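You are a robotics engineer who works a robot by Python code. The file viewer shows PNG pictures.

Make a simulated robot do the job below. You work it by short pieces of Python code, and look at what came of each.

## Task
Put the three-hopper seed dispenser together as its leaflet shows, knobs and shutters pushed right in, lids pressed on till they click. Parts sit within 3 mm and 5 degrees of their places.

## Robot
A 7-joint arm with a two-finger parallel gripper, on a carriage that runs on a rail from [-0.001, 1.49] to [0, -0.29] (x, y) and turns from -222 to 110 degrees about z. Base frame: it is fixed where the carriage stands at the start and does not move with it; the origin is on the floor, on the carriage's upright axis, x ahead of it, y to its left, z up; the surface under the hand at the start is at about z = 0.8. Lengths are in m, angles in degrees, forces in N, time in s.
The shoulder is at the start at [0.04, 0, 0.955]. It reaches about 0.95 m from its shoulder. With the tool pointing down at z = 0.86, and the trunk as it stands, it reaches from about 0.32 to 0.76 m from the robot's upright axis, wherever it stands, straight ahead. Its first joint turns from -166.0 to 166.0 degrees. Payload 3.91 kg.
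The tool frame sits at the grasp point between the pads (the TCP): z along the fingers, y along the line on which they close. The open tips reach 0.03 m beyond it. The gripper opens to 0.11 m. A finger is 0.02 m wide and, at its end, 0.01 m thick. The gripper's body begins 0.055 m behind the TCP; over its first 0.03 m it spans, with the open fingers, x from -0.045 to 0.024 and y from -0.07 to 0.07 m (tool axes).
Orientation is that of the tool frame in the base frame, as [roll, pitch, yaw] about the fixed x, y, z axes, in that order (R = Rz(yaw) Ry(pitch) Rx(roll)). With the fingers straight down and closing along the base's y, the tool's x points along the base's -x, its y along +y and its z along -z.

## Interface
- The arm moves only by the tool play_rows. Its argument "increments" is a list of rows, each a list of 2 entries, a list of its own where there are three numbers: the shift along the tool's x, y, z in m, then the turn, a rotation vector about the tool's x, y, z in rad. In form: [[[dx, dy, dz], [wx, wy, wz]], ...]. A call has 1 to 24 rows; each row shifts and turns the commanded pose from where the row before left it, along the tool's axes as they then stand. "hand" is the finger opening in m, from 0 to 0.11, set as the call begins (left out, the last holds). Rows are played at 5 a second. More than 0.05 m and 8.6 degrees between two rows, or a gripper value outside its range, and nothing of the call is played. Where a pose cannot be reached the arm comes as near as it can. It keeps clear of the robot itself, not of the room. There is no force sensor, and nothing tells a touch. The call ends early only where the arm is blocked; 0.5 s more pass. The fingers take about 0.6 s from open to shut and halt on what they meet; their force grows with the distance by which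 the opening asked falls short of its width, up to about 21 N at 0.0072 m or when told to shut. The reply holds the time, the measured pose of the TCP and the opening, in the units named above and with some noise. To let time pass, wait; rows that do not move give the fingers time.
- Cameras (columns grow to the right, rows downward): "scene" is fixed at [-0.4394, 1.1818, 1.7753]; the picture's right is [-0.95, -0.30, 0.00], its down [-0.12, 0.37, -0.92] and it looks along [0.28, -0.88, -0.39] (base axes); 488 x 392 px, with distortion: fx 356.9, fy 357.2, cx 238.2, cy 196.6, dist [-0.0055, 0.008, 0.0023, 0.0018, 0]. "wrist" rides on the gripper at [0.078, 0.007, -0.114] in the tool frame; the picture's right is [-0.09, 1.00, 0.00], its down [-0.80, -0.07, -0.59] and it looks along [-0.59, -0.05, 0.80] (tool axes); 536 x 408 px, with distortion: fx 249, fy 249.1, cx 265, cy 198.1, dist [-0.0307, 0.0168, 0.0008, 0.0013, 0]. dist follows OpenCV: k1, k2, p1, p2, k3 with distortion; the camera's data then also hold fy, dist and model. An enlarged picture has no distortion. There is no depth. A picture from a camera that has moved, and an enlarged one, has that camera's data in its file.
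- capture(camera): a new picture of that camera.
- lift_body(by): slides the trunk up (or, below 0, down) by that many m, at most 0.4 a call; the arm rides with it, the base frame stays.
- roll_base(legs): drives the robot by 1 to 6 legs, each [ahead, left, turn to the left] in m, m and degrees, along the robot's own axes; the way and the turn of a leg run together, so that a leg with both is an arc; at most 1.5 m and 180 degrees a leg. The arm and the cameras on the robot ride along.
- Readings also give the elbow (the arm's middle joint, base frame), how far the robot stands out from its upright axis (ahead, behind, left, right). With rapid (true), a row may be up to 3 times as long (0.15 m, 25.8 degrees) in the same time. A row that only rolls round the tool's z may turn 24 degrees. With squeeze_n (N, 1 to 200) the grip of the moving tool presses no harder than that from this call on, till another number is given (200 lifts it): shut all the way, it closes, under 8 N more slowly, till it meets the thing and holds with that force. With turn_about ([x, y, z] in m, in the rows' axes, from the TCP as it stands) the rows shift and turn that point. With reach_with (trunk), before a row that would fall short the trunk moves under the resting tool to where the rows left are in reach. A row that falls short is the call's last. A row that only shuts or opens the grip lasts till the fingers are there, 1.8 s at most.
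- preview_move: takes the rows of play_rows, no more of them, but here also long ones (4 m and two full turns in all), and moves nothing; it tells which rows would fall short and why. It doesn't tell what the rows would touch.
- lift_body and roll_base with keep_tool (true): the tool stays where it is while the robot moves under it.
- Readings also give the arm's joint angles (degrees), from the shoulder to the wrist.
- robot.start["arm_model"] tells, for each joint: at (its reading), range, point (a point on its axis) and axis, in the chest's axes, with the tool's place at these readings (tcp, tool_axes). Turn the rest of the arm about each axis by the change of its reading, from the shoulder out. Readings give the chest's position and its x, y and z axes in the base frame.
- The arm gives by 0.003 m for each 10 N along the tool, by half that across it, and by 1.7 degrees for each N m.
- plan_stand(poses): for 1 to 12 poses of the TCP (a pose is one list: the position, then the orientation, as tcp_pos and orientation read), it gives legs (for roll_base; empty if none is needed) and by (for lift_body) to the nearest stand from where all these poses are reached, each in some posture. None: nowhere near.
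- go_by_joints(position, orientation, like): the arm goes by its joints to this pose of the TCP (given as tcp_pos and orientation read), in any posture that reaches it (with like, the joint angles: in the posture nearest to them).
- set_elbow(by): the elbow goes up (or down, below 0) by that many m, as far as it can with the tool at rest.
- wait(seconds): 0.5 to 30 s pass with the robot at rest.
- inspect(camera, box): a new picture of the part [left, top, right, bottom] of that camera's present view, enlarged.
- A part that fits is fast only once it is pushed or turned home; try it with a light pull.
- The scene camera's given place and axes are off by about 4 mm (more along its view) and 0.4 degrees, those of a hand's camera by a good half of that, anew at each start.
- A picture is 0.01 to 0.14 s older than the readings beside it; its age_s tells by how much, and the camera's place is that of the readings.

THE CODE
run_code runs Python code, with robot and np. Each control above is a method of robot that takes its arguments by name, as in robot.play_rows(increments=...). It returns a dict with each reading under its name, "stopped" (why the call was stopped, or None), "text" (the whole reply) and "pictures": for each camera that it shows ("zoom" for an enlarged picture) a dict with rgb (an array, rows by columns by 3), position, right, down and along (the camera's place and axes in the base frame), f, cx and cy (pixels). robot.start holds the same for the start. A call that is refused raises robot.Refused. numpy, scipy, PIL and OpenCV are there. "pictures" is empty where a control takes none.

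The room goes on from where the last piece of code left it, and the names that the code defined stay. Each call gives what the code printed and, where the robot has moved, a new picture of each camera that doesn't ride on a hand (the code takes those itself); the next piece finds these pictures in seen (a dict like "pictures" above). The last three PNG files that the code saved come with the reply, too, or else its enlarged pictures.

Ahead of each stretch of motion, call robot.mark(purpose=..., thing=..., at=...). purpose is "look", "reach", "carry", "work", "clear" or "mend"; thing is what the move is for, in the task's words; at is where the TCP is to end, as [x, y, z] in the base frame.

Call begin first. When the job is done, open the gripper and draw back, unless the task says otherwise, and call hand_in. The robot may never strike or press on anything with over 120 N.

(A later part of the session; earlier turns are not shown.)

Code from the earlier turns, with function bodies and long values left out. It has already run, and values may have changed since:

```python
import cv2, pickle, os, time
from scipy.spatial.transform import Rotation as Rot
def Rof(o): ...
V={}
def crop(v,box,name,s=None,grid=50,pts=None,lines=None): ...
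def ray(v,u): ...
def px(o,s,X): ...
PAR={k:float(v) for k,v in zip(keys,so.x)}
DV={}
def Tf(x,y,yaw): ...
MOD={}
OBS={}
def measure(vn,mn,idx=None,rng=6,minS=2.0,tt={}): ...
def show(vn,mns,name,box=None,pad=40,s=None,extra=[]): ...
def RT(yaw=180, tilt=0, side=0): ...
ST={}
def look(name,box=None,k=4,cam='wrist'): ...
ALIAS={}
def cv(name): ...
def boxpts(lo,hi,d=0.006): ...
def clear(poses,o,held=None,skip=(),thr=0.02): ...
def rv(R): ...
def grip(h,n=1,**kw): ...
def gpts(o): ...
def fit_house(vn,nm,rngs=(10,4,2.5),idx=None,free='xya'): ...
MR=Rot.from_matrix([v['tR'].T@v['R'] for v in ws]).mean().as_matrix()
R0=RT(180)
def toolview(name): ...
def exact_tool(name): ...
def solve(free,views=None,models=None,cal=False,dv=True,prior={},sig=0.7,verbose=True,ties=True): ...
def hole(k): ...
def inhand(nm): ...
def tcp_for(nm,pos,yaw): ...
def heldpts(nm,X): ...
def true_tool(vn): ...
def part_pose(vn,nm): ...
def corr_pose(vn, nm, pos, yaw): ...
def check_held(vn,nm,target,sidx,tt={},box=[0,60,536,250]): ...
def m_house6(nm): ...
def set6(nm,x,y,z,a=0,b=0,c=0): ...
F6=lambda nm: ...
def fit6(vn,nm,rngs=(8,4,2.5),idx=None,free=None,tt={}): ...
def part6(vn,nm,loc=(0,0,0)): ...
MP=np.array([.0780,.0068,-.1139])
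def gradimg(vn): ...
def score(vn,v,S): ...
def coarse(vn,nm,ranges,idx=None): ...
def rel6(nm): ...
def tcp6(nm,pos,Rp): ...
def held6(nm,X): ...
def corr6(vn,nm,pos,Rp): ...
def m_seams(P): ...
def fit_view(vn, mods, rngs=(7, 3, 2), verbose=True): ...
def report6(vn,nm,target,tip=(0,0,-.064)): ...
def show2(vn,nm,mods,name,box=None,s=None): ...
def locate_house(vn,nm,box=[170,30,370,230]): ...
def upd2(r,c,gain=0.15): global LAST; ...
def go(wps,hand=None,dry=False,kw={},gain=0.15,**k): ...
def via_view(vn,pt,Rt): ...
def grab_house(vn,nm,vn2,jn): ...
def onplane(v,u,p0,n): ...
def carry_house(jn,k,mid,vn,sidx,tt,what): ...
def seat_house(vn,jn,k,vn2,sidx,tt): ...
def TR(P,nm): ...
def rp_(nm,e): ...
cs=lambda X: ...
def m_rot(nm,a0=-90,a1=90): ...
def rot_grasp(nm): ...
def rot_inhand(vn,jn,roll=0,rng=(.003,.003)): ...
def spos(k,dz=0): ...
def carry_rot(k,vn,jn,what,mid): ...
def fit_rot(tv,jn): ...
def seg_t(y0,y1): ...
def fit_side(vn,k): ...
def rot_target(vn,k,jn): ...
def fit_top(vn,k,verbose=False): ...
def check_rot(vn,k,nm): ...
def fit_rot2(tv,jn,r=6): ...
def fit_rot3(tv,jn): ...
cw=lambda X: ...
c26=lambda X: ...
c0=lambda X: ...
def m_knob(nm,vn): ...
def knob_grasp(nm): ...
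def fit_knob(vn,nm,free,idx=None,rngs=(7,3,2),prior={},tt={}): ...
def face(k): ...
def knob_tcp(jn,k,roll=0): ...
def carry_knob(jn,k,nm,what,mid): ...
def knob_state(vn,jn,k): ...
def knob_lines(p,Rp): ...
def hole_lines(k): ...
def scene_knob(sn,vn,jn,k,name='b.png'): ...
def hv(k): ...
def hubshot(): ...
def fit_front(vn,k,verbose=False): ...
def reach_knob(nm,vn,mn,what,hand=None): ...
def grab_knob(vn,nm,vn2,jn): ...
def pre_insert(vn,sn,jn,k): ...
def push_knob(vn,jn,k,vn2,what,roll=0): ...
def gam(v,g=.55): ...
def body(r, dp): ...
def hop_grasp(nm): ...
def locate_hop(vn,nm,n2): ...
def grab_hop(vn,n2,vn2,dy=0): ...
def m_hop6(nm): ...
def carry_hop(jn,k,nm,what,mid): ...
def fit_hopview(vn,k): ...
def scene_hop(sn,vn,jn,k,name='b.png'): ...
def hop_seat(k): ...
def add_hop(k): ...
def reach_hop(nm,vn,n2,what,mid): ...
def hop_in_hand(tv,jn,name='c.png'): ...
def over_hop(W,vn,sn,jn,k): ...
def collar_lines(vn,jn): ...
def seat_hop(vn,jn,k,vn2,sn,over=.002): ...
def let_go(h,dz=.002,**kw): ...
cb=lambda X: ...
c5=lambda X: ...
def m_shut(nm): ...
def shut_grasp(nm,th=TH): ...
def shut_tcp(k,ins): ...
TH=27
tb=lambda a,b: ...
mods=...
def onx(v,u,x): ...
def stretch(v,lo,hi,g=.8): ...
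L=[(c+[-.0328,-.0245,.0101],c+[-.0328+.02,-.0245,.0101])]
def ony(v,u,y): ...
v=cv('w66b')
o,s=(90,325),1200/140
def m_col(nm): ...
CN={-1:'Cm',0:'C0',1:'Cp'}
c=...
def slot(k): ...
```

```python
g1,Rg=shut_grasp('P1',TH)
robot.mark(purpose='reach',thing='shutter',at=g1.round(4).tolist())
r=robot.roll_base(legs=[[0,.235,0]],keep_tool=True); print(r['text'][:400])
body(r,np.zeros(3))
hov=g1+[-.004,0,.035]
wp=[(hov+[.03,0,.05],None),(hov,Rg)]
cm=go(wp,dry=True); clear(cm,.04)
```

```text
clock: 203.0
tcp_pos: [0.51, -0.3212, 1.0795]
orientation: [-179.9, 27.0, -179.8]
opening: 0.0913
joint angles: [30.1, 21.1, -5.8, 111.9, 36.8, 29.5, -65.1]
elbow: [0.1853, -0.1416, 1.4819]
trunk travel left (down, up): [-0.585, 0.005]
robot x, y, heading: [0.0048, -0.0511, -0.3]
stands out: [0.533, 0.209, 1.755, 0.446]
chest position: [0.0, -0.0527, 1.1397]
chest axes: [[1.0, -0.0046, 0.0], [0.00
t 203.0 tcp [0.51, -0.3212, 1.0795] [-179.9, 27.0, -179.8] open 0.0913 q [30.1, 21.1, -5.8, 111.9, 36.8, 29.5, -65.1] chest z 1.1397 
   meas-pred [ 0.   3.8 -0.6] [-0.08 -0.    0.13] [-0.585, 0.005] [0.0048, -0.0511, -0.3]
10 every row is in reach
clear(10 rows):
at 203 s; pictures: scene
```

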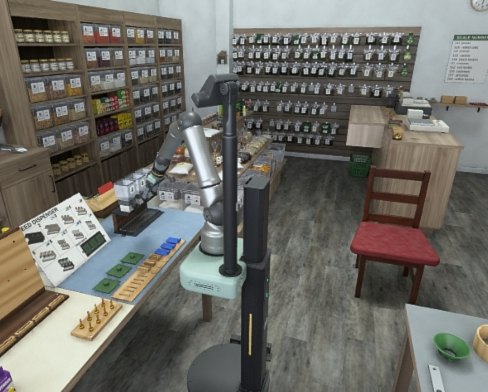

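```python
def resync(n=8):
    rs=[robot.capture(camera='wrist') for _ in range(n)]
    p=np.mean([r['tcp_pos'] for r in rs],0); R=Rot.from_matrix([Rof(r['orientation']) for r in rs]).mean().as_matrix()
    print('mean meas - cmd',((p-ST['cp'])*1000).round(1),np.degrees(rv(R@ST['cR'].T)).round(2),'std',(np.std([r['tcp_pos'] for r in rs],0)*1000).round(1)); return p,R
p,R=resync(); ST['cp']=p.copy(); ST['p']=p.copy()
hov=g1+[-.003,0,.045]
wp=[(hov+[.025,0,.045],None),(hov,Rg)]
go(wp,hand=.044)
resync()
look('w67',[130,40,420,235],4)
show('w67',['P1','P2','P3'],'a.png',box=[0,0,1160,780])
```

```text
Traceback (most recent call last):
  File "code121", line 6, in <module>
    p,R=resync(); ST['cp']=p.copy(); ST['p']=p.copy()
        ~~~~~~^^
  File "code121", line 4, in resync
    p=np.mean([r['tcp_pos'] for r in rs],0); R=Rot.from_matrix([Rof(r['orientation']) for r in rs]).mean().as_matrix()
               ~^^^^^^^^^^^
KeyError: 'tcp_pos'
at 203 s; pictures: none, as the robot has not moved
```

```python
def resync(n=8):
    zs=[robot.capture(camera='wrist')['pictures']['wrist'] for _ in range(n)]
    Rs=[np.array([z['right'],z['down'],z['along']]).T@MR.T for z in zs]; ps=[np.array(z['position'])-R@MP for z,R in zip(zs,Rs)]
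    p=np.mean(ps,0); R=Rot.from_matrix(np.array(Rs)).mean().as_matrix()
    print('mean meas - cmd',((p-ST['cp'])*1000).round(1),np.degrees(rv(R@ST['cR'].T)).round(2),'std',(np.std(ps,0)*1000).round(1)); return p,R
p,R=resync(); ST['cp']=p.copy(); ST['p']=p.copy()
hov=g1+[-.003,0,.045]
wp=[(hov+[.025,0,.045],None),(hov,Rg)]
go(wp,hand=.044)
resync()
look('w67',[130,40,420,235],4)
show('w67',['P1','P2','P3'],'a.png',box=[0,0,1160,780])
```

```text
mean meas - cmd [-0.6  1.8  2. ] [-0.06  0.08 -0.04] std [0. 0. 0.]
t 205.6 tcp [0.3339, -0.2904, 0.8895] [-179.9, 26.9, -179.7] open 0.0523 q [45.1, 35.2, -4.7, 141.4, 121.9, 27.1, -170.5] chest z 1.1393 
   meas-cmd [ 0.2  0.9 -0.3] [-0.09  0.1   0.05]
mean meas - cmd [-1.3 -0.2  0.8] [-0.11 -0.03  0.14] std [0. 0. 0.]
a.png origin 0 0 scale 1.034
at 206 s; pictures: scene, a.png
```

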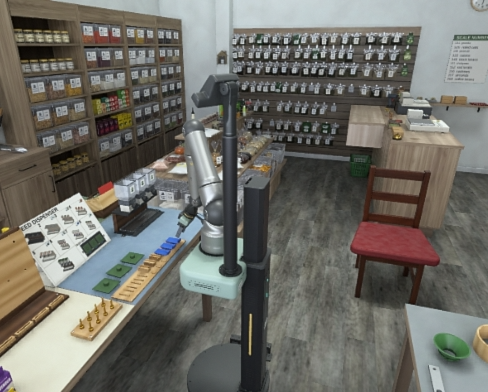

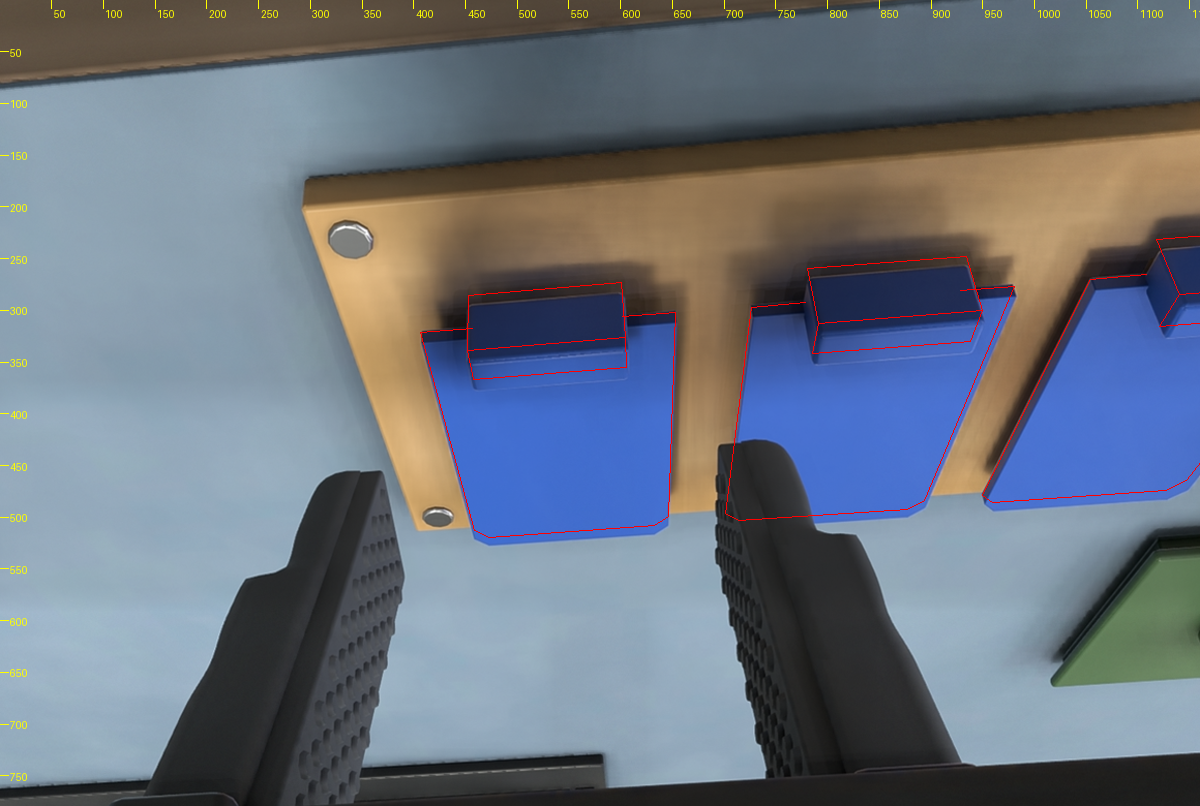

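```python
old={k:PAR[k] for k in PAR if k[:2] in('P1','P2','P3') or k in 'pL pw pc q0 q1 qw qz qb'.split()}
print([k for k in OBS if k[1] in('P1','P2','P3')])
for nm in('P1','P2','P3'):
    PAR[nm+'x']+=.0013; PAR[nm+'z']+=.0015
PT={'P1':([0,1,2,5,6,7,8,9,10,11,12,13],{}),'P2':([0,1,2,5,6,7,8,9,10,11,12,13],{0:(.05,.4),2:(.65,.97)}),'P3':([0,2,10],{2:(.05,.8)})}
for g in(4,3,2):
    for nm,(idx,tt) in PT.items(): measure('w67',nm,idx,rng=g,tt=tt)
    rp=solve([n+c for n in('P1','P2') for c in('x','y','z','z_r')],views=['w67'],models=['P1','P2'],dv=False,ties=False,verbose=g==2)
print({k:round(PAR[k],4) for k in old})
V['w67g']=gam(V['w67'],.6); ALIAS['w67g']='w67'
show('w67g',['P1','P2'],'a.png',box=[380,230,1010,550]); crop(V['w67g'],[390,260,690,400],'b.png')
```

```text
[]
P1x=0.3525(0.0003) P1y=-0.2912(0.0001) P1z=0.8205(0.0003) P1z_r=0.03(0.11) P2x=0.3526(0.0003) P2y=-0.2312(0.0001) P2z=0.8204(0.0003) P2z_r=0.25(0.13)
w67/P1 n12 0.2 ; w67/P2 n12 0.2 
{'pL': 0.0695, 'pw': 0.0234, 'pc': 0.0033, 'q0': -0.0058, 'q1': 0.0015, 'qw': 0.0138, 'qz': 0.0107, 'qb': -0.0023, 'P1x': 0.3525, 'P1y': -0.2912, 'P1z': 0.8205, 'P1x_r': 0, 'P1y_r': 0, 'P1z_r': 0.0333, 'P2x': 0.3526, 'P2y': -0.2312, 'P2z': 0.8204, 'P2x_r': 0, 'P2y_r': 0, 'P2z_r': 0.2451, 'P3x': 0.3541, 'P3y': -0.1704, 'P3z': 0.8191, 'P3x_r': 0, 'P3y_r': 0, 'P3z_r': 0.0851}
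a.png origin 380 230 scale 1.905
at 206 s; pictures: a.png, b.png
```

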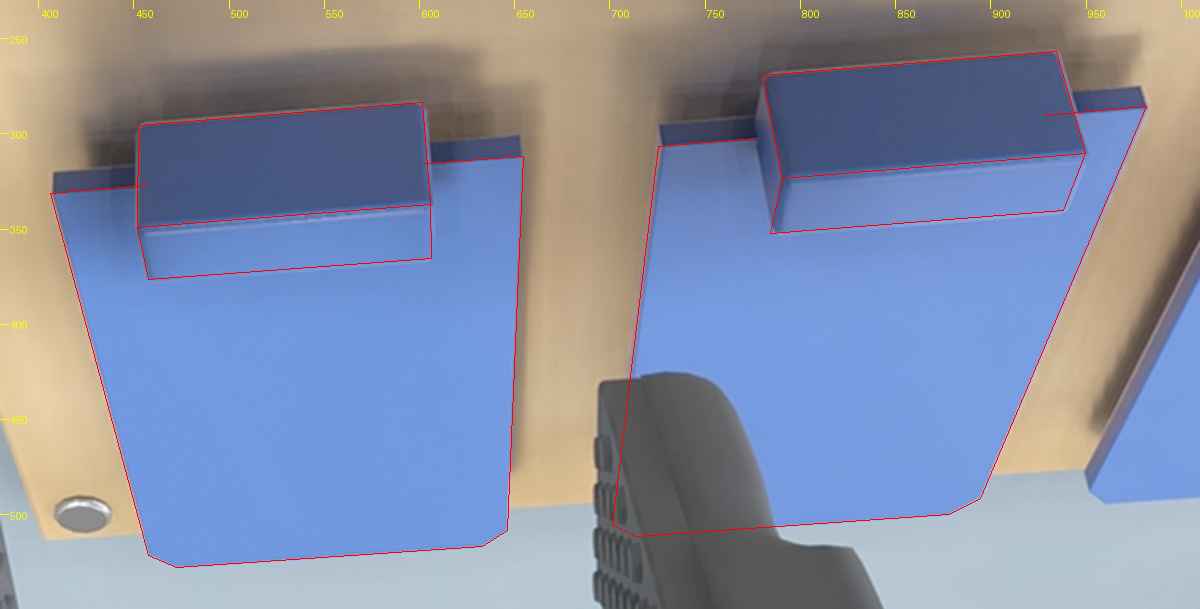

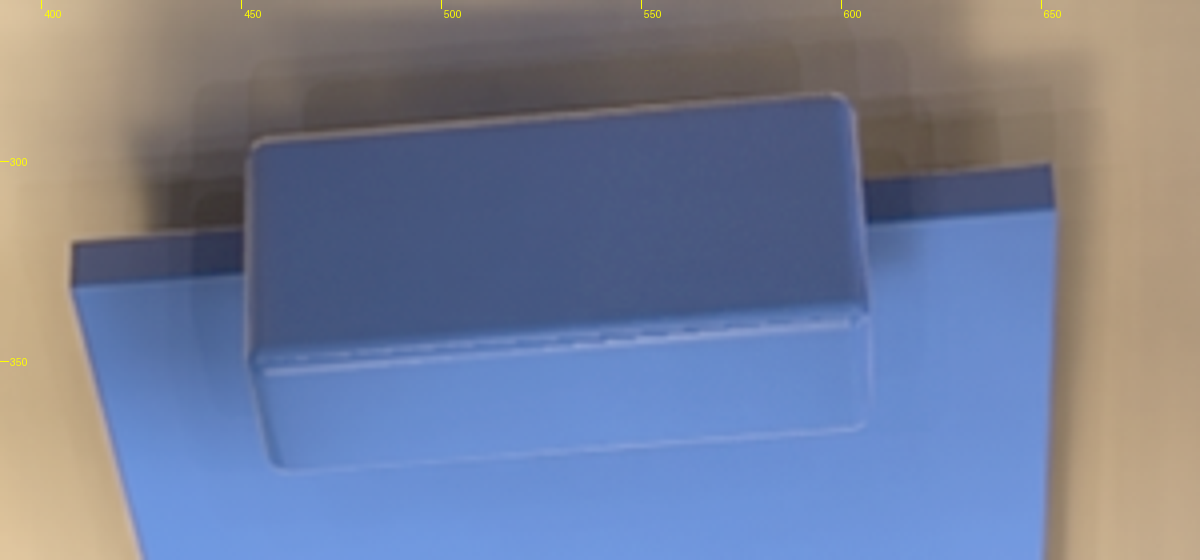

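```python
g1,Rg=shut_grasp('P1',TH); tp,tR=via_view('w67',g1,Rg); print(g1.round(4),tp.round(4),np.degrees(rv(tR@ST['R'].T)).round(2))
tR=Rof([0,0,.1])@RT(180,TH)
wp=[(tp,tR,.018)]
go(wp,dry=True)
go(wp,hand=.036)
look('w68',[190,100,360,235],5); toolview('w68')
p,R=true_tool('w68')
nm='Z1'; MOD[nm]=m_shut(nm); t=R0@R.T@(np.array([PAR['P1x'],PAR['P1y'],PAR['P1z']])-p); e=Rot.from_matrix(R0@R.T@Rof([0,0,PAR['P1z_r']])).as_euler('xyz',degrees=True); set6(nm,*t,*e)
show('w68t',[nm],'a.png',box=[0,0,850,675])
```

```text
[ 0.3364 -0.2912  0.8475] [ 0.3378 -0.2911  0.8467] [ 0.13  0.02 -0.31]
4 every row is in reach
t 207.1 tcp [0.3389, -0.2897, 0.8462] [-180.0, 27.0, -180.0] open 0.0374 q [33.0, 45.2, -16.4, 138.7, 125.9, 37.5, -169.7] chest z 1.1401 
   meas-cmd [ 1.1  1.4 -0.5] [-0.  -0.  -0.1]
a.png origin 0 0 scale 1.412
at 207 s; pictures: scene, a.png
```

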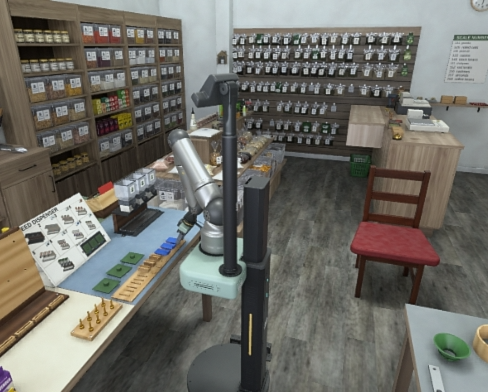

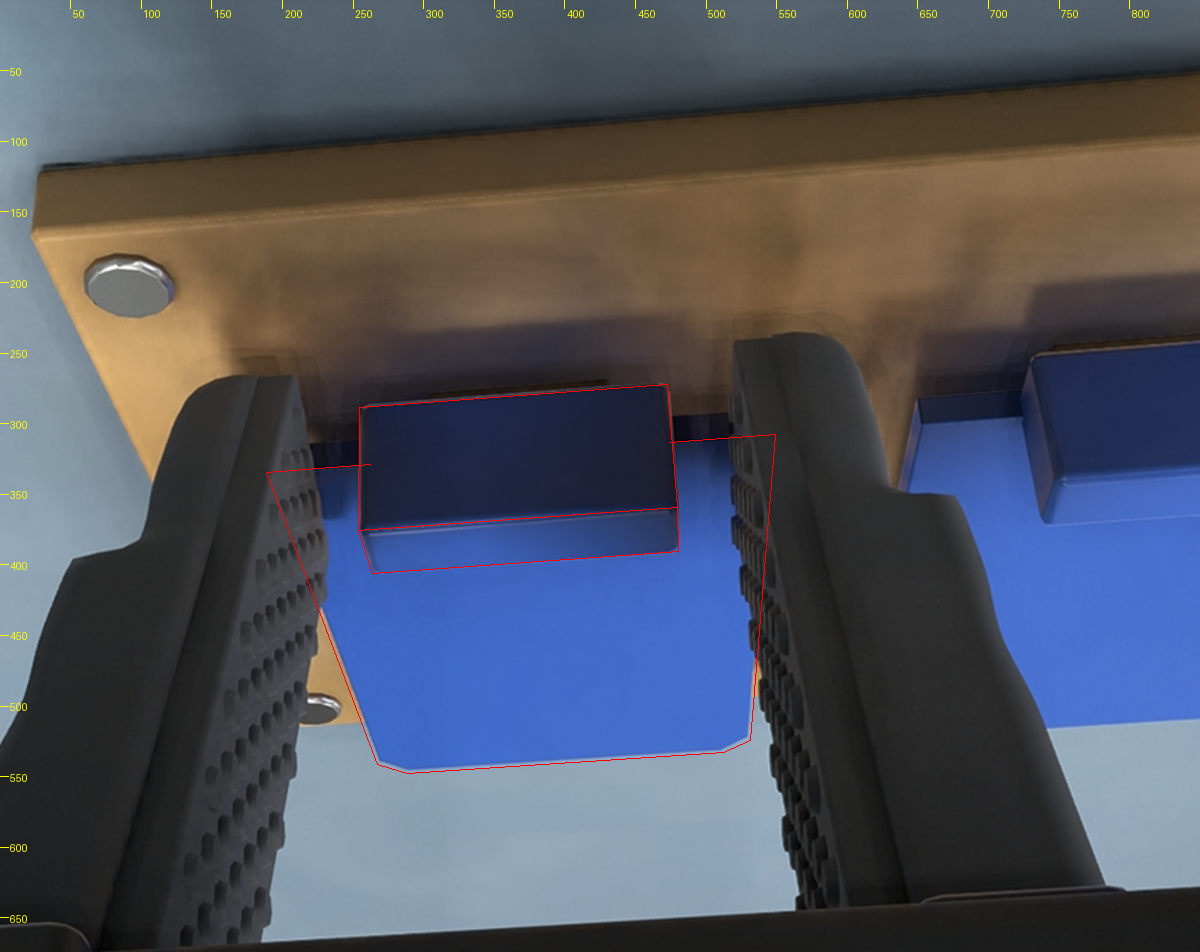

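```python
ZI=[0,1,2,3,4,5,6,7,8,9,12,13]; ZT={0:(.6,.95),1:(.75,.97),3:(.15,.85),4:(.15,.85)}
fit6('w68t','Z1',rngs=(5,3,2),idx=ZI,tt=ZT)
t,Rr=rel6('Z1'); print('origin in tool',(t*1000).round(1),'ang',Rot.from_matrix(Rg@Rr).as_euler('xyz',degrees=True).round(2))
print('lead tip corner in shutter frame',((Rr.T@(np.array([-.01,0,.03])-t))*1000).round(1))
if abs(t[1])<.0011:
    robot.mark(purpose='reach',thing='shutter',at=ST['cp'].round(4).tolist())
    grip(.022,squeeze_n=6)
    look('w69',[190,100,360,235],5); toolview('w69'); show('w69t',['Z1'],'a.png',box=[0,0,850,675])
```

```text
Z1x=0.0002(0.0002) Z1y=0.0001(0.0000) Z1z=-0.0294(0.0003) Z1x_r=-0.24(0.13) Z1y_r=27.21(0.07) Z1z_r=0.03(0.12)
w68t/Z1 n12 0.4 
origin in tool [-0.2  0.1 29.4] ang [-0.26  0.21  0.06]
lead tip corner in shutter frame [ 9.  -0.1  4. ]
t 208.4 tcp [0.3389, -0.2896, 0.8467] [-180.0, 27.0, -180.0] open 0.0278 q [33.0, 45.1, -16.4, 138.7, 125.8, 37.5, -169.6] chest z 1.1401 
a.png origin 0 0 scale 1.412
at 208 s; pictures: scene, a.png
```

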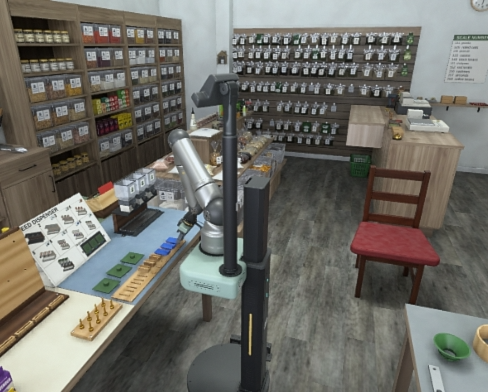

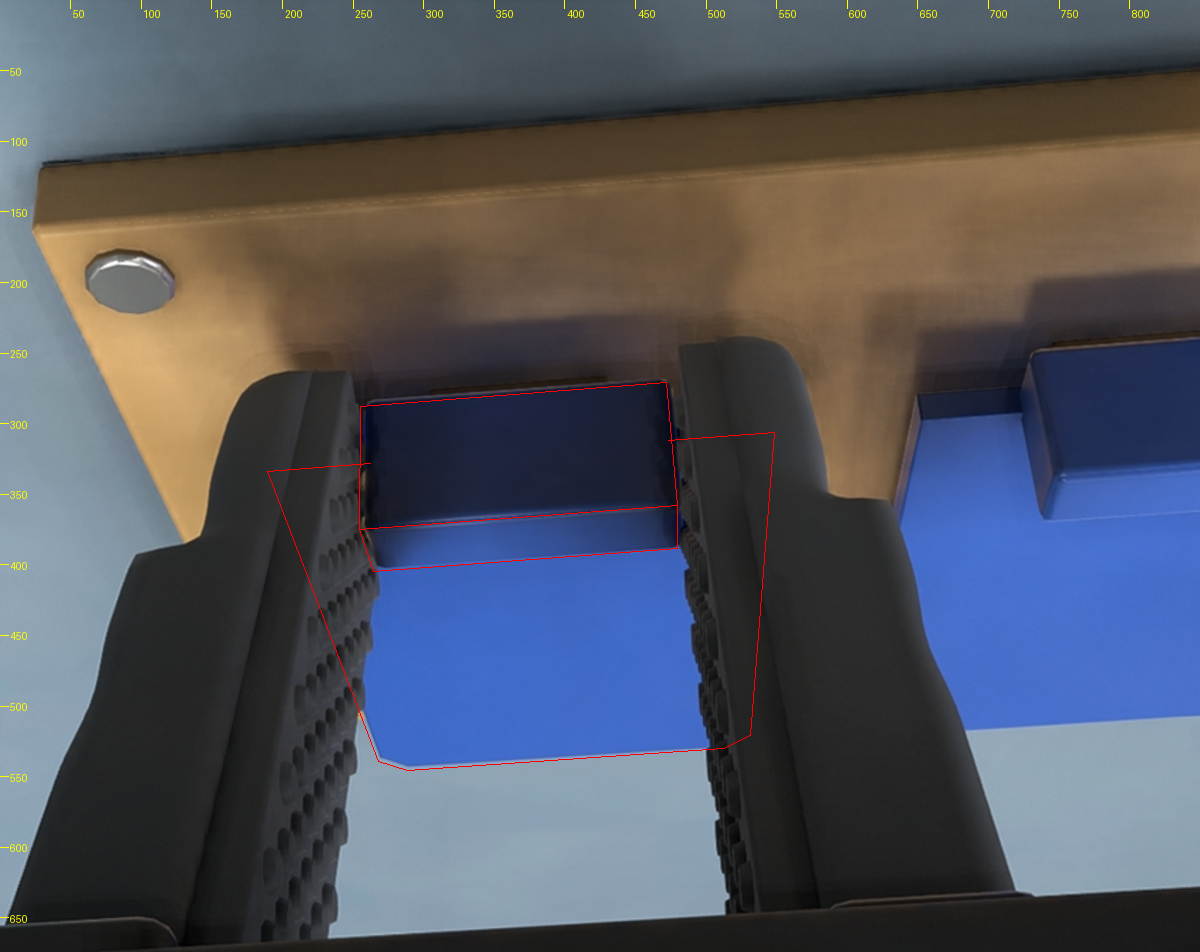

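```python
ZI2=[0,2,3,5,6,9]; ZT2={0:(.86,.99),2:(.05,.9),3:(.15,.85)}
PAR['Z1z']+=.0002
def shut_pose(k,ins,dz=0,dy=0):
    a=PAR[CN[k]+'a']; Rp=Rof([0,0,a]); return slot(k)+Rp@[-.0695+ins,dy,.0015+dz],Rp
SP=boxpts([-.006,-.0235,-.003],[.0695,.0235,0],.004)
pe,Re=tcp6('Z1',*shut_pose(-1,.057)); p0,R0_=tcp6('Z1',*shut_pose(-1,-.014))
print(p0.round(4),pe.round(4),Rot.from_matrix(Re).as_euler('xyz',degrees=True).round(2))
wp=[(ST['p']+[.002,0,.035],None,.025),(p0+[-.075,.02,.0],R0_),(p0,R0_,.025)]
cm=go(wp,dry=True); clear(cm,.028,held=held6('Z1',SP))
clear([(p0,R0_),(pe,Re)],.028,skip=('board','table'))
```

```text
[ 0.5571 -0.5583  1.0157] [ 0.6281 -0.5581  1.0157] [179.71  27.21 179.99]
15 every row is in reach
clear(15 rows): fing-board 10@0, held-k-1 10@13, held-board 12@0, held-Uf-1 13@14, held-Uc-1 14@14, fing-table 18@0, held-h-1 19@14, held-table 20@0
clear(2 rows): fing-Uf-1 2@1, fing-Uc-1 3@1, body-U-1 4@1, fing-U-1 5@1, fing-k-1 8@1, fing-h-1 14@1
at 208 s; pictures: scene
```

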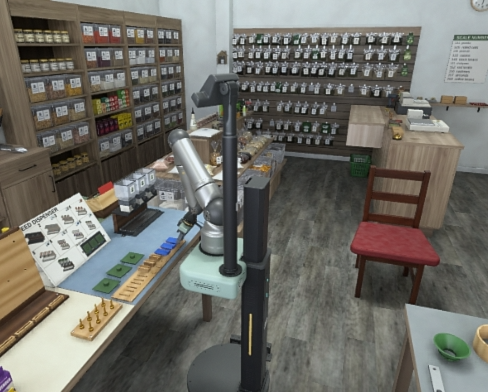

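```python
PAR['Z1x_r']=-.1; PAR['Z1y_r']=27.1
p0,R0_=tcp6('Z1',*shut_pose(-1,-.014))
wp=[(ST['p']+[.002,0,.035],None,.025),(p0+[-.075,.02,.0],R0_),(p0,R0_,.025)]
robot.mark(purpose='carry',thing='shutter',at=pe.round(4).tolist())
go(wp,hand=.018,kw=dict(squeeze_n=16))
look('w70',[100,0,536,240],4); toolview('w70'); look('w70b',[222,140,311,238],6)
show2('w70','Z1',['stand','Cm','C0','Cp'],'a.png'); crop(gam(V['w70b'],.6),[0,0,534,588],'b.png')
```

```text
t 212.4 tcp [0.5577, -0.5605, 1.0139] [179.9, 26.8, -179.8] open 0.0275 q [35.6, 55.8, -27.4, 66.0, 54.9, 55.0, -79.3] chest z 1.1383 
   meas-cmd [ 0.6 -2.2 -1.8] [-0.03  0.3   0.13]
a.png origin 0 0 scale 0.688
at 212 s; pictures: scene, a.png, b.png
```

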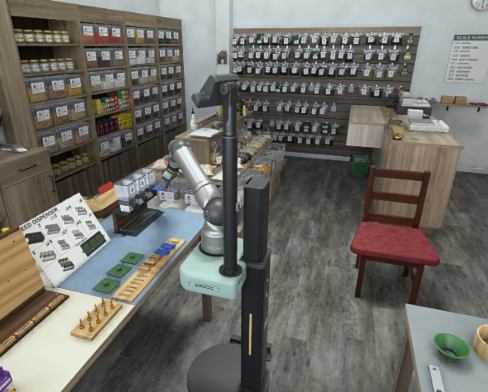

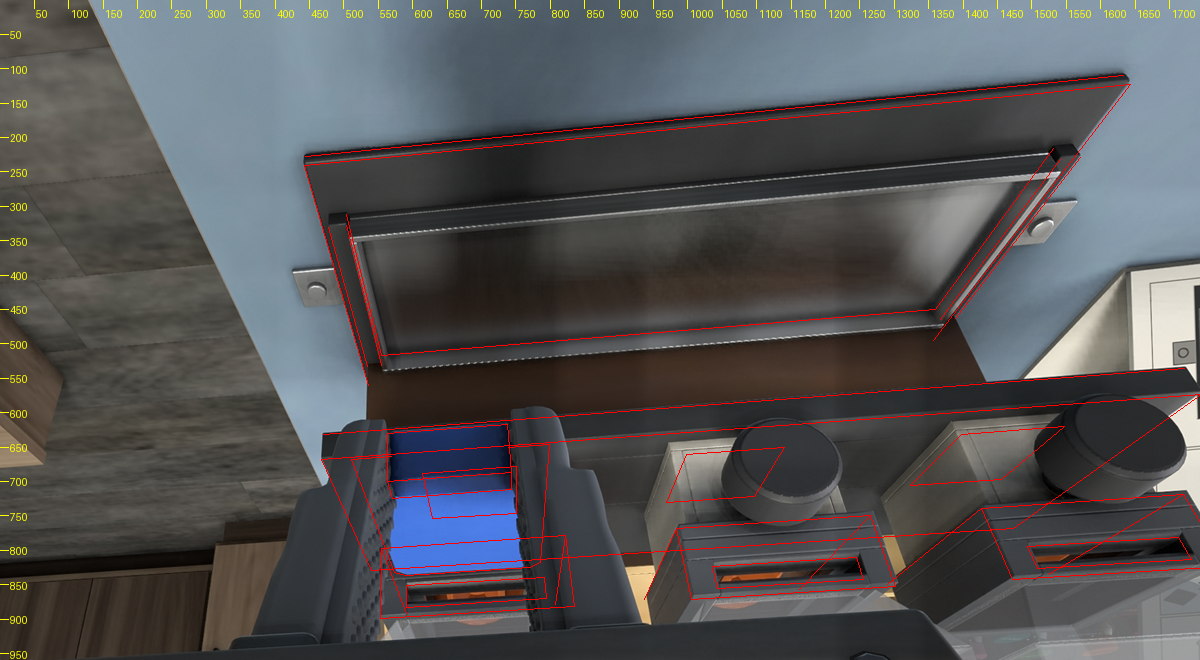

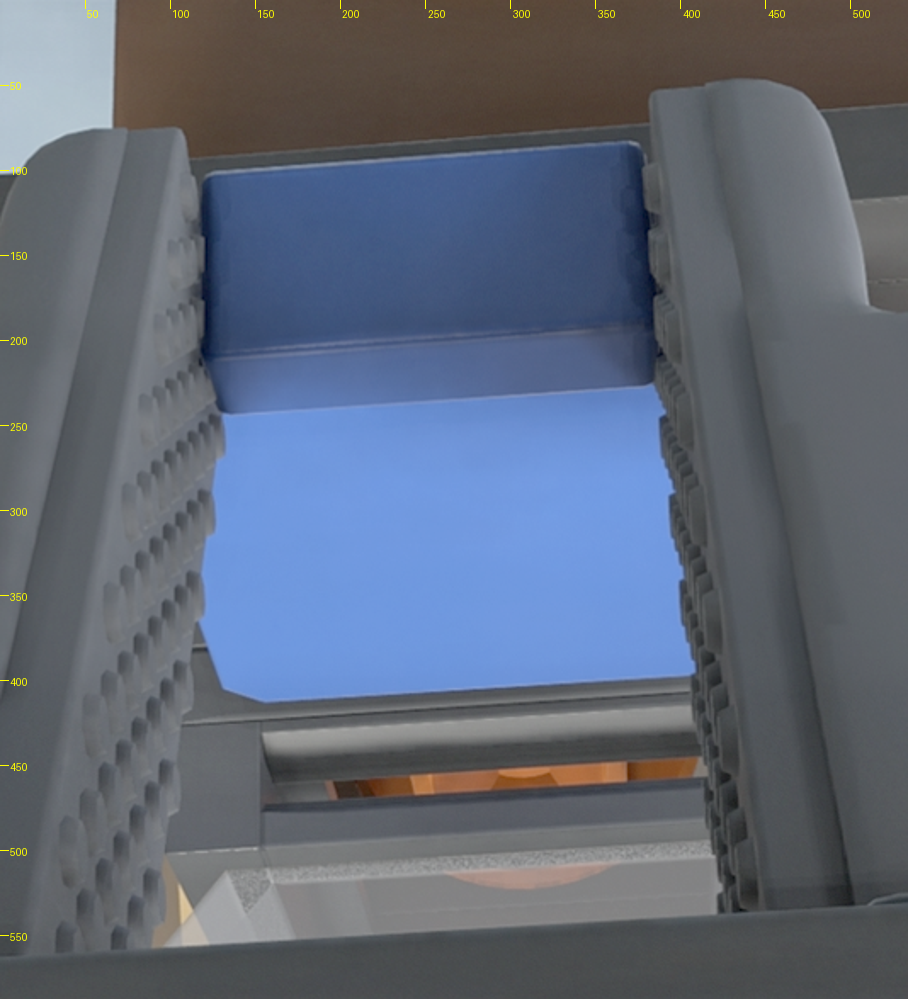

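```python
V['w70b']['P']=V['w70']['P']; V['w70b']['R']=V['w70']['R']; ALIAS['w70b']='w70'; toolview('w70b')
mods={'stand':([16,27,17,18,12,26],{16:(.03,.97),27:(.03,.97),17:(.02,.4),18:(.55,.98),12:seg_t(-.05,-.03),26:seg_t(-.055,.14)}),
      'Cm':([4,5,6],{4:(.05,.8),5:(.05,.8),6:(.15,.85)}),'C0':([0,1,2,4,5,6,7],{0:(.03,.3),6:(.15,.85),7:(.15,.85)}),'Cp':([1,4,5,6,7],{6:(.15,.85),7:(.15,.85)})}
for g in(6,3,2):
    for m,(idx,tt) in mods.items(): measure('w70',m,idx,rng=g,tt=tt)
    solve(['Cmy','C0y'],views=['w70'],models=list(mods),ties=False,verbose=g==2)
print('DV',(DV['w70']*1000).round(1),'view-cmd',((true_tool('w70')[0]-ST['cp'])*1000).round(1),np.degrees(rv(true_tool('w70')[1]@ST['cR'].T)).round(2))
ZP=lambda nm:{nm+'x':(PAR[nm+'x'],.0003),nm+'z':(PAR[nm+'z'],.0004),nm+'x_r':(PAR[nm+'x_r'],.3)}
def fit_held(vn,nm,idx=ZI2,tt=ZT2):
    pr=ZP(nm)
    for g in(6,3,2):
        measure(vn,nm,idx,rng=g,tt=tt); solve(F6(nm),views=[vn],models=[nm],dv=False,ties=False,prior=pr,verbose=g==2)
fit_held('w70bt','Z1')
def rep_shut(vn,nm,k):
    c=slot(k); Rc=Rof([0,0,PAR[CN[k]+'a']]); f,Rp=part6(vn,nm,(.0695,0,-.0015)); b,_=part6(vn,nm,(0,0,-.0015))
    print('front',(Rc.T@(f-c)*1000).round(1),'rear',(Rc.T@(b-c)*1000).round(1),'ang',Rot.from_matrix(Rp@Rc.T).as_euler('xyz',degrees=True).round(2))
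rep_shut('w70','Z1',-1)
V['w70g']=gam(V['w70b'],.6); ALIAS['w70g']='w70'; show2('w70g','Z1',['Cm'],'b.png'); show('w70',['C0','Cp','Cm'],'a.png',box=[500,600,1744,950])
```

```text
Cmy=-0.5580(0.0002) C0y=-0.4525(0.0001)
w70/stand n6 0.4 [26]; w70/Cm n3 0.5 ; w70/C0 n7 0.5 ; w70/Cp n5 0.5 
DV [0.1 1.1 0.6 0.3 0.1 1.6] view-cmd [ 1.  -1.4 -1.9] [ 0.    0.08 -0.05]
Z1x=-0.0001(0.0002) Z1y=0.0007(0.0003) Z1z=-0.0293(0.0003) Z1x_r=-0.10(0.27) Z1y_r=27.24(0.07) Z1z_r=-0.27(0.32)
w70bt/Z1 n6 0.1 
front [-13.1  -1.4  -2.7] rear [-82.6  -1.1  -2.3] ang [ 0.13  0.27 -0.3 ]
b.png origin 0 0 scale 1.701
a.png origin 500 600 scale 0.965
at 212 s; pictures: b.png, a.png
```

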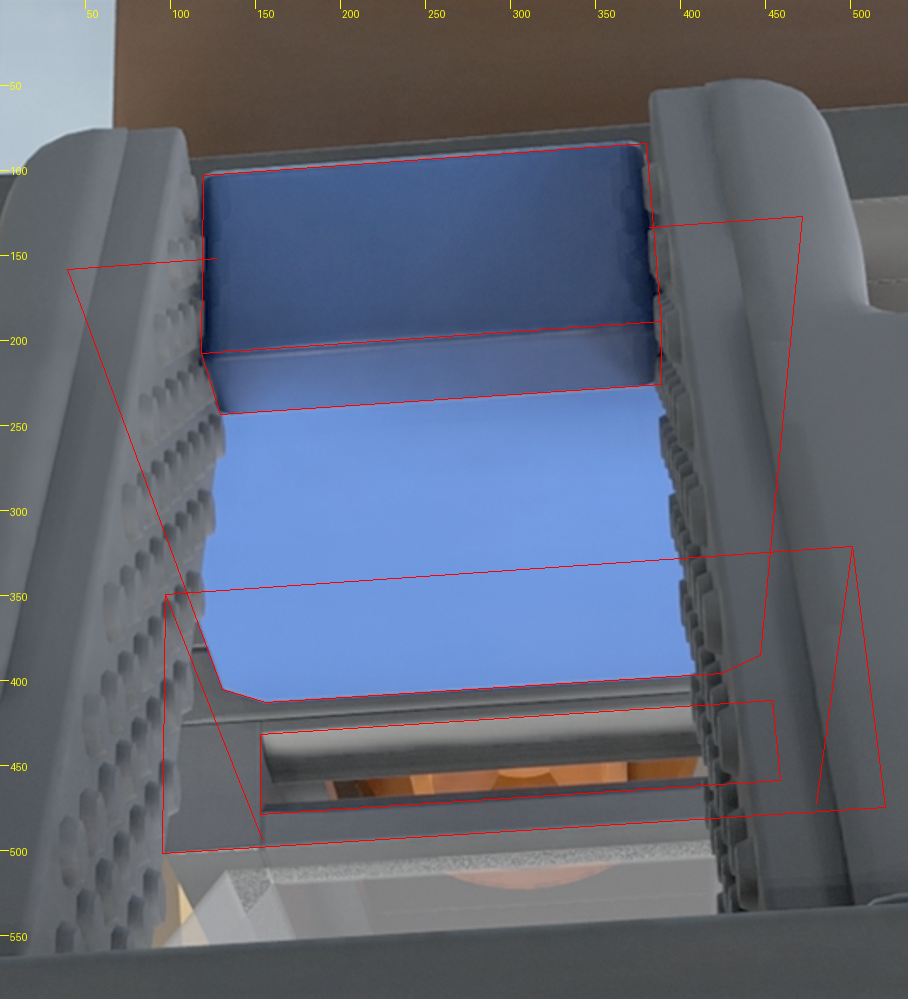

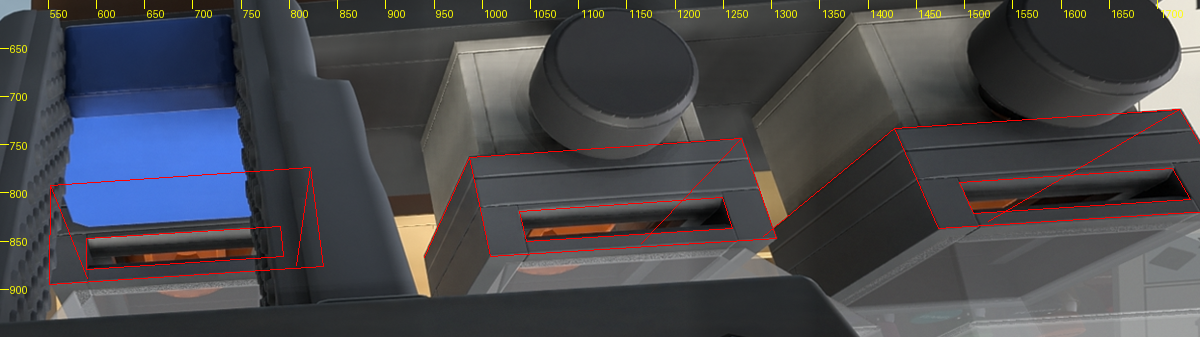

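```python
PAR['Z1y']=.0005; PAR['Z1z_r']=-.1
rep_shut('w70','Z1',-1)
pa,Ra=corr6('w70','Z1',*shut_pose(-1,-.004,dz=-.0002)); pb,Rb=corr6('w70','Z1',*shut_pose(-1,.030,dz=-.0002))
print(((pa-ST['p'])*1000).round(1),((pb-ST['p'])*1000).round(1),np.degrees(rv(Ra@ST['R'].T)).round(2))
go([(pa,Ra,.005),(pb,Rb,.007)],blend=.003,gain=0.05)
look('w71',[100,0,536,240],4); toolview('w71'); look('w71b',[222,140,311,238],6)
show2('w71','Z1',['stand','Cm','C0','Cp'],'a.png'); crop(gam(V['w71b'],.6),[0,0,534,588],'b.png')
```

```text
front [-13.1  -1.4  -2.7] rear [-82.6  -1.2  -2.3] ang [ 0.05  0.27 -0.15]
[9.  1.2 2.1] [43.   1.3  2.1] [-0.06 -0.27  0.15]
t 214.5 tcp [0.6011, -0.558, 1.0157] [-179.7, 27.3, -179.8] open 0.0275 q [34.0, 60.5, -28.9, 56.7, 55.0, 57.3, -73.2] chest z 1.1418 
   meas-cmd [ 0.9 -0.7 -1.8] [-0.32  0.02 -0.22]
a.png origin 0 0 scale 0.688
at 214 s; pictures: scene, a.png, b.png
```

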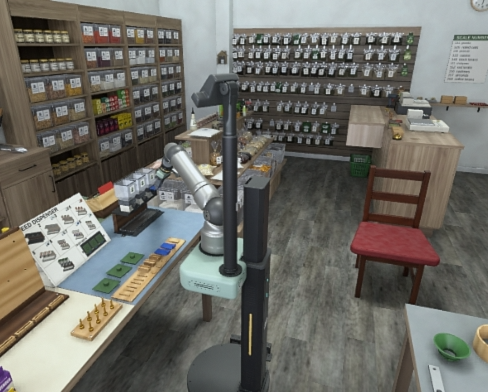

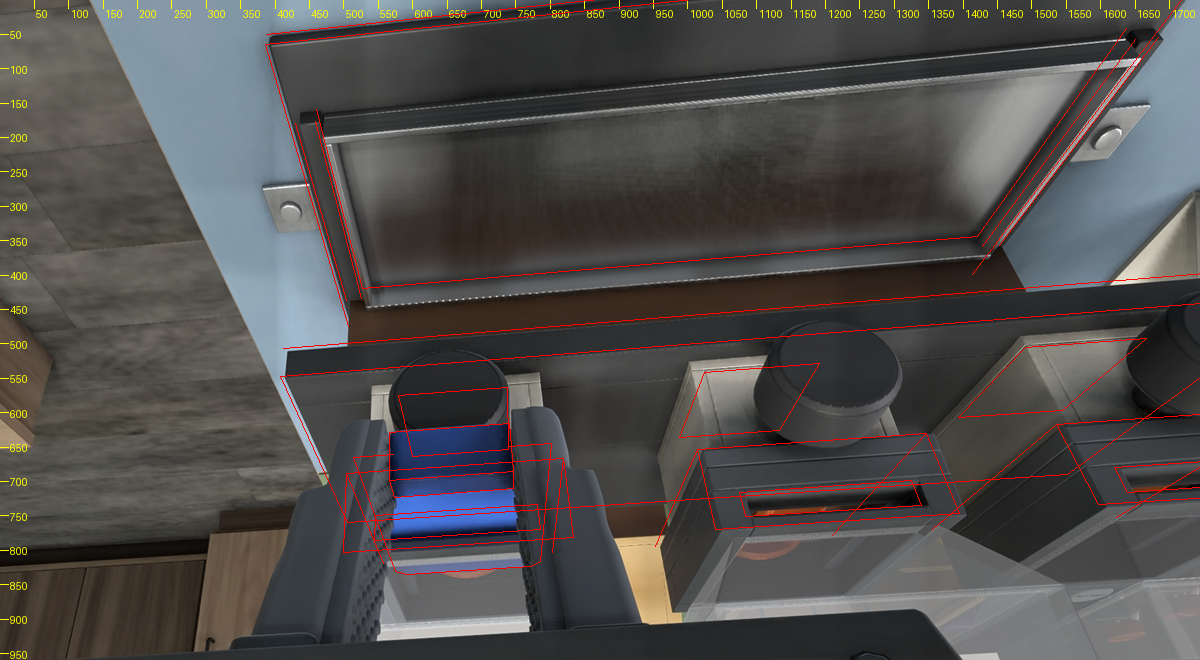

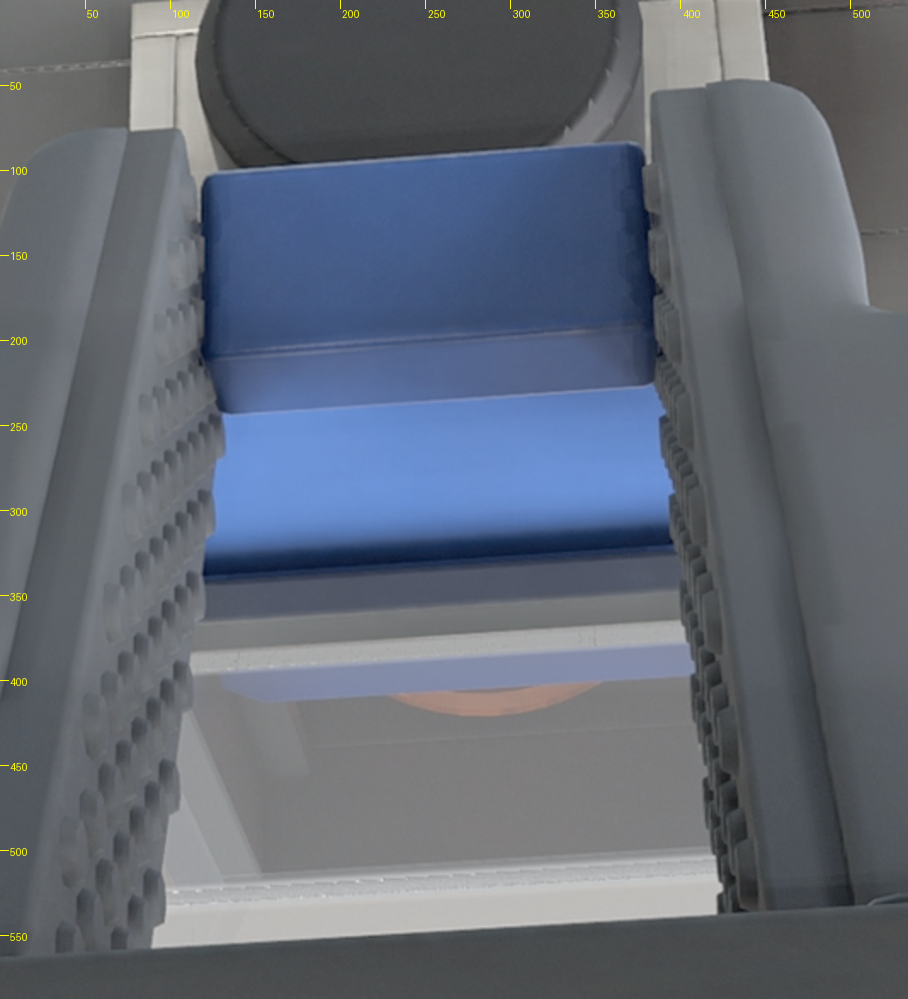

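```python
def reg(vn,mods,free=[],rngs=(8,4,2)):
    for g in rngs:
        for m,(idx,tt) in mods.items(): measure(vn,m,idx,rng=g,tt=tt)
        solve(free,views=[vn],models=list(mods),ties=False,verbose=g==rngs[-1])
    print('DV',(DV[vn]*1000).round(1),'view-cmd',((true_tool(vn)[0]-ST['cp'])*1000).round(1),np.degrees(rv(true_tool(vn)[1]@ST['cR'].T)).round(2))
def twin(vn):
    b=vn+'b'; V[b]['P']=V[vn]['P']; V[b]['R']=V[vn]['R']; ALIAS[b]=vn; toolview(b); V[vn+'g']=gam(V[b],.6); ALIAS[vn+'g']=vn
twin('w71')
mods={'stand':([16,27,17,18,12,26,15],{16:(.02,.4),27:(.02,.4),17:(.1,.4),18:(.45,.98),12:seg_t(-.06,-.03),26:seg_t(-.06,.1),15:(.7,.98)}),
      'C0':([0,1,2,4,5,6,7],{0:(.03,.3),6:(.15,.85),7:(.15,.85)}),'Cp':([1,6],{6:(.15,.85)})}
reg('w71',mods,rngs=(10,5,2.5)); rep_shut('w71','Z1',-1)
show2('w71g','Z1',['Cm'],'b.png'); show('w71',['stand','C0','Cp'],'a.png',box=[350,0,1744,950])
```

```text
w71/stand n7 0.2 [26]; w71/C0 n7 0.8 ; w71/Cp n2 0.5 
DV [-1.3 -0.4  0.6  1.2 -0.6  0.7] view-cmd [ 0.2 -0.7 -1.5] [-0.16  0.05 -0.2 ]
front [29.3  0.3  0.2] rear [-40.2   0.5   0.1] ang [-0.18 -0.03 -0.16]
b.png origin 0 0 scale 1.701
a.png origin 350 0 scale 0.861
at 214 s; pictures: b.png, a.png
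```

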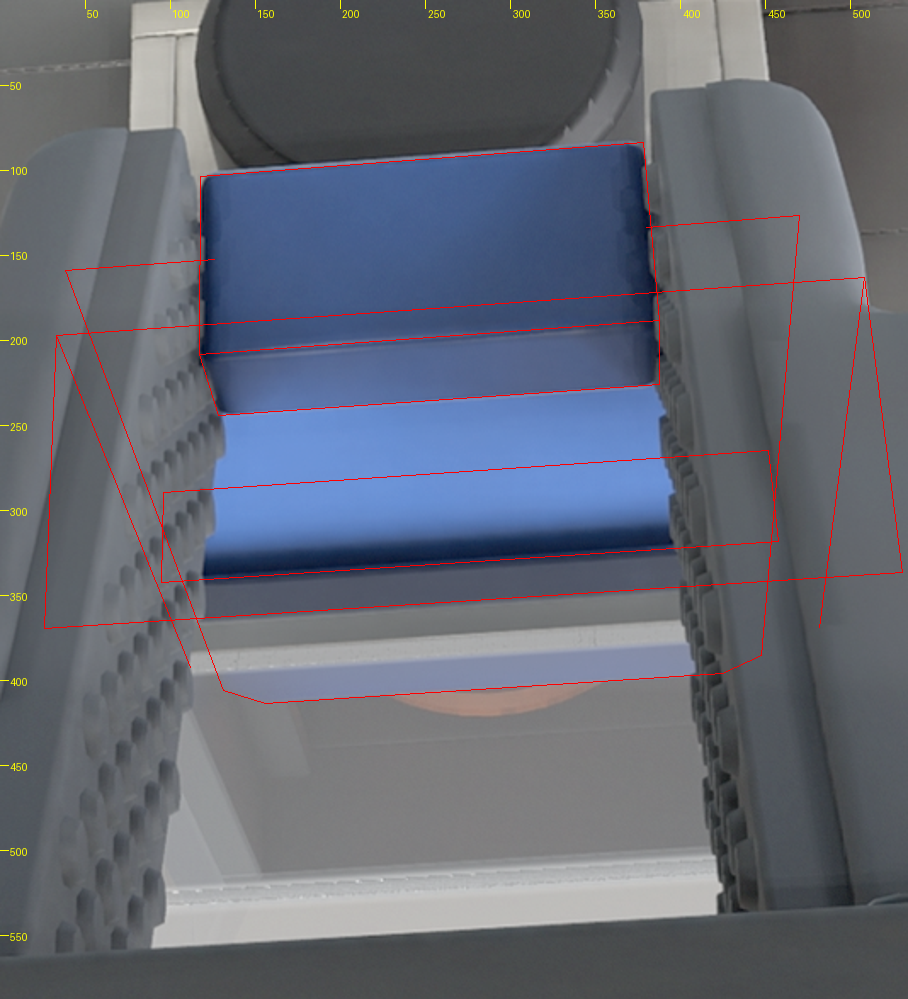

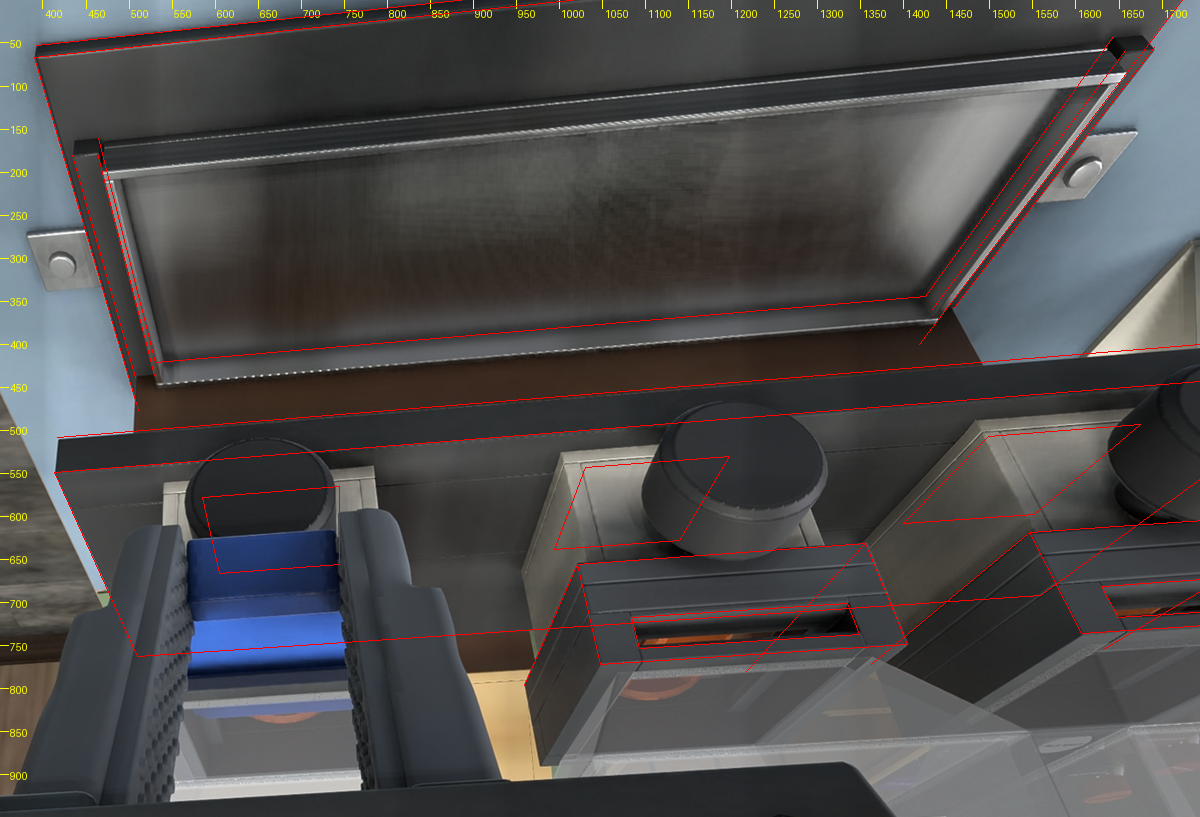

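```python
pa,Ra=corr6('w71','Z1',*shut_pose(-1,.052,dz=-.0002,dy=.0001)); pb,Rb=corr6('w71','Z1',*shut_pose(-1,.0585,dz=-.0002,dy=.0001))
print(((pb-ST['p'])*1000).round(1))
robot.mark(purpose='work',thing='shutter',at=pb.round(4).tolist())
go([(pa,ST['R'],.007),(pb,ST['R'],.0025)],blend=.002,gain=0)
look('w72',[100,0,536,240],4); toolview('w72'); look('w72b',[222,140,311,238],6); twin('w72')
show2('w72','Z1',['stand','Cm','C0','Cp'],'a.png'); crop(V['w72g'],[0,0,534,588],'b.png')
```

```text
[29.3 -0.4 -0.3]
t 216.2 tcp [0.6282, -0.5578, 1.0175] [-180.0, 27.0, -179.6] open 0.0275 q [34.2, 64.9, -29.3, 47.1, 53.5, 60.1, -67.3] chest z 1.1418 
   meas-cmd [-1.3 -0.1  0.4] [-0.04  0.32  0.13]
a.png origin 0 0 scale 0.688
at 216 s; pictures: scene, a.png, b.png
```

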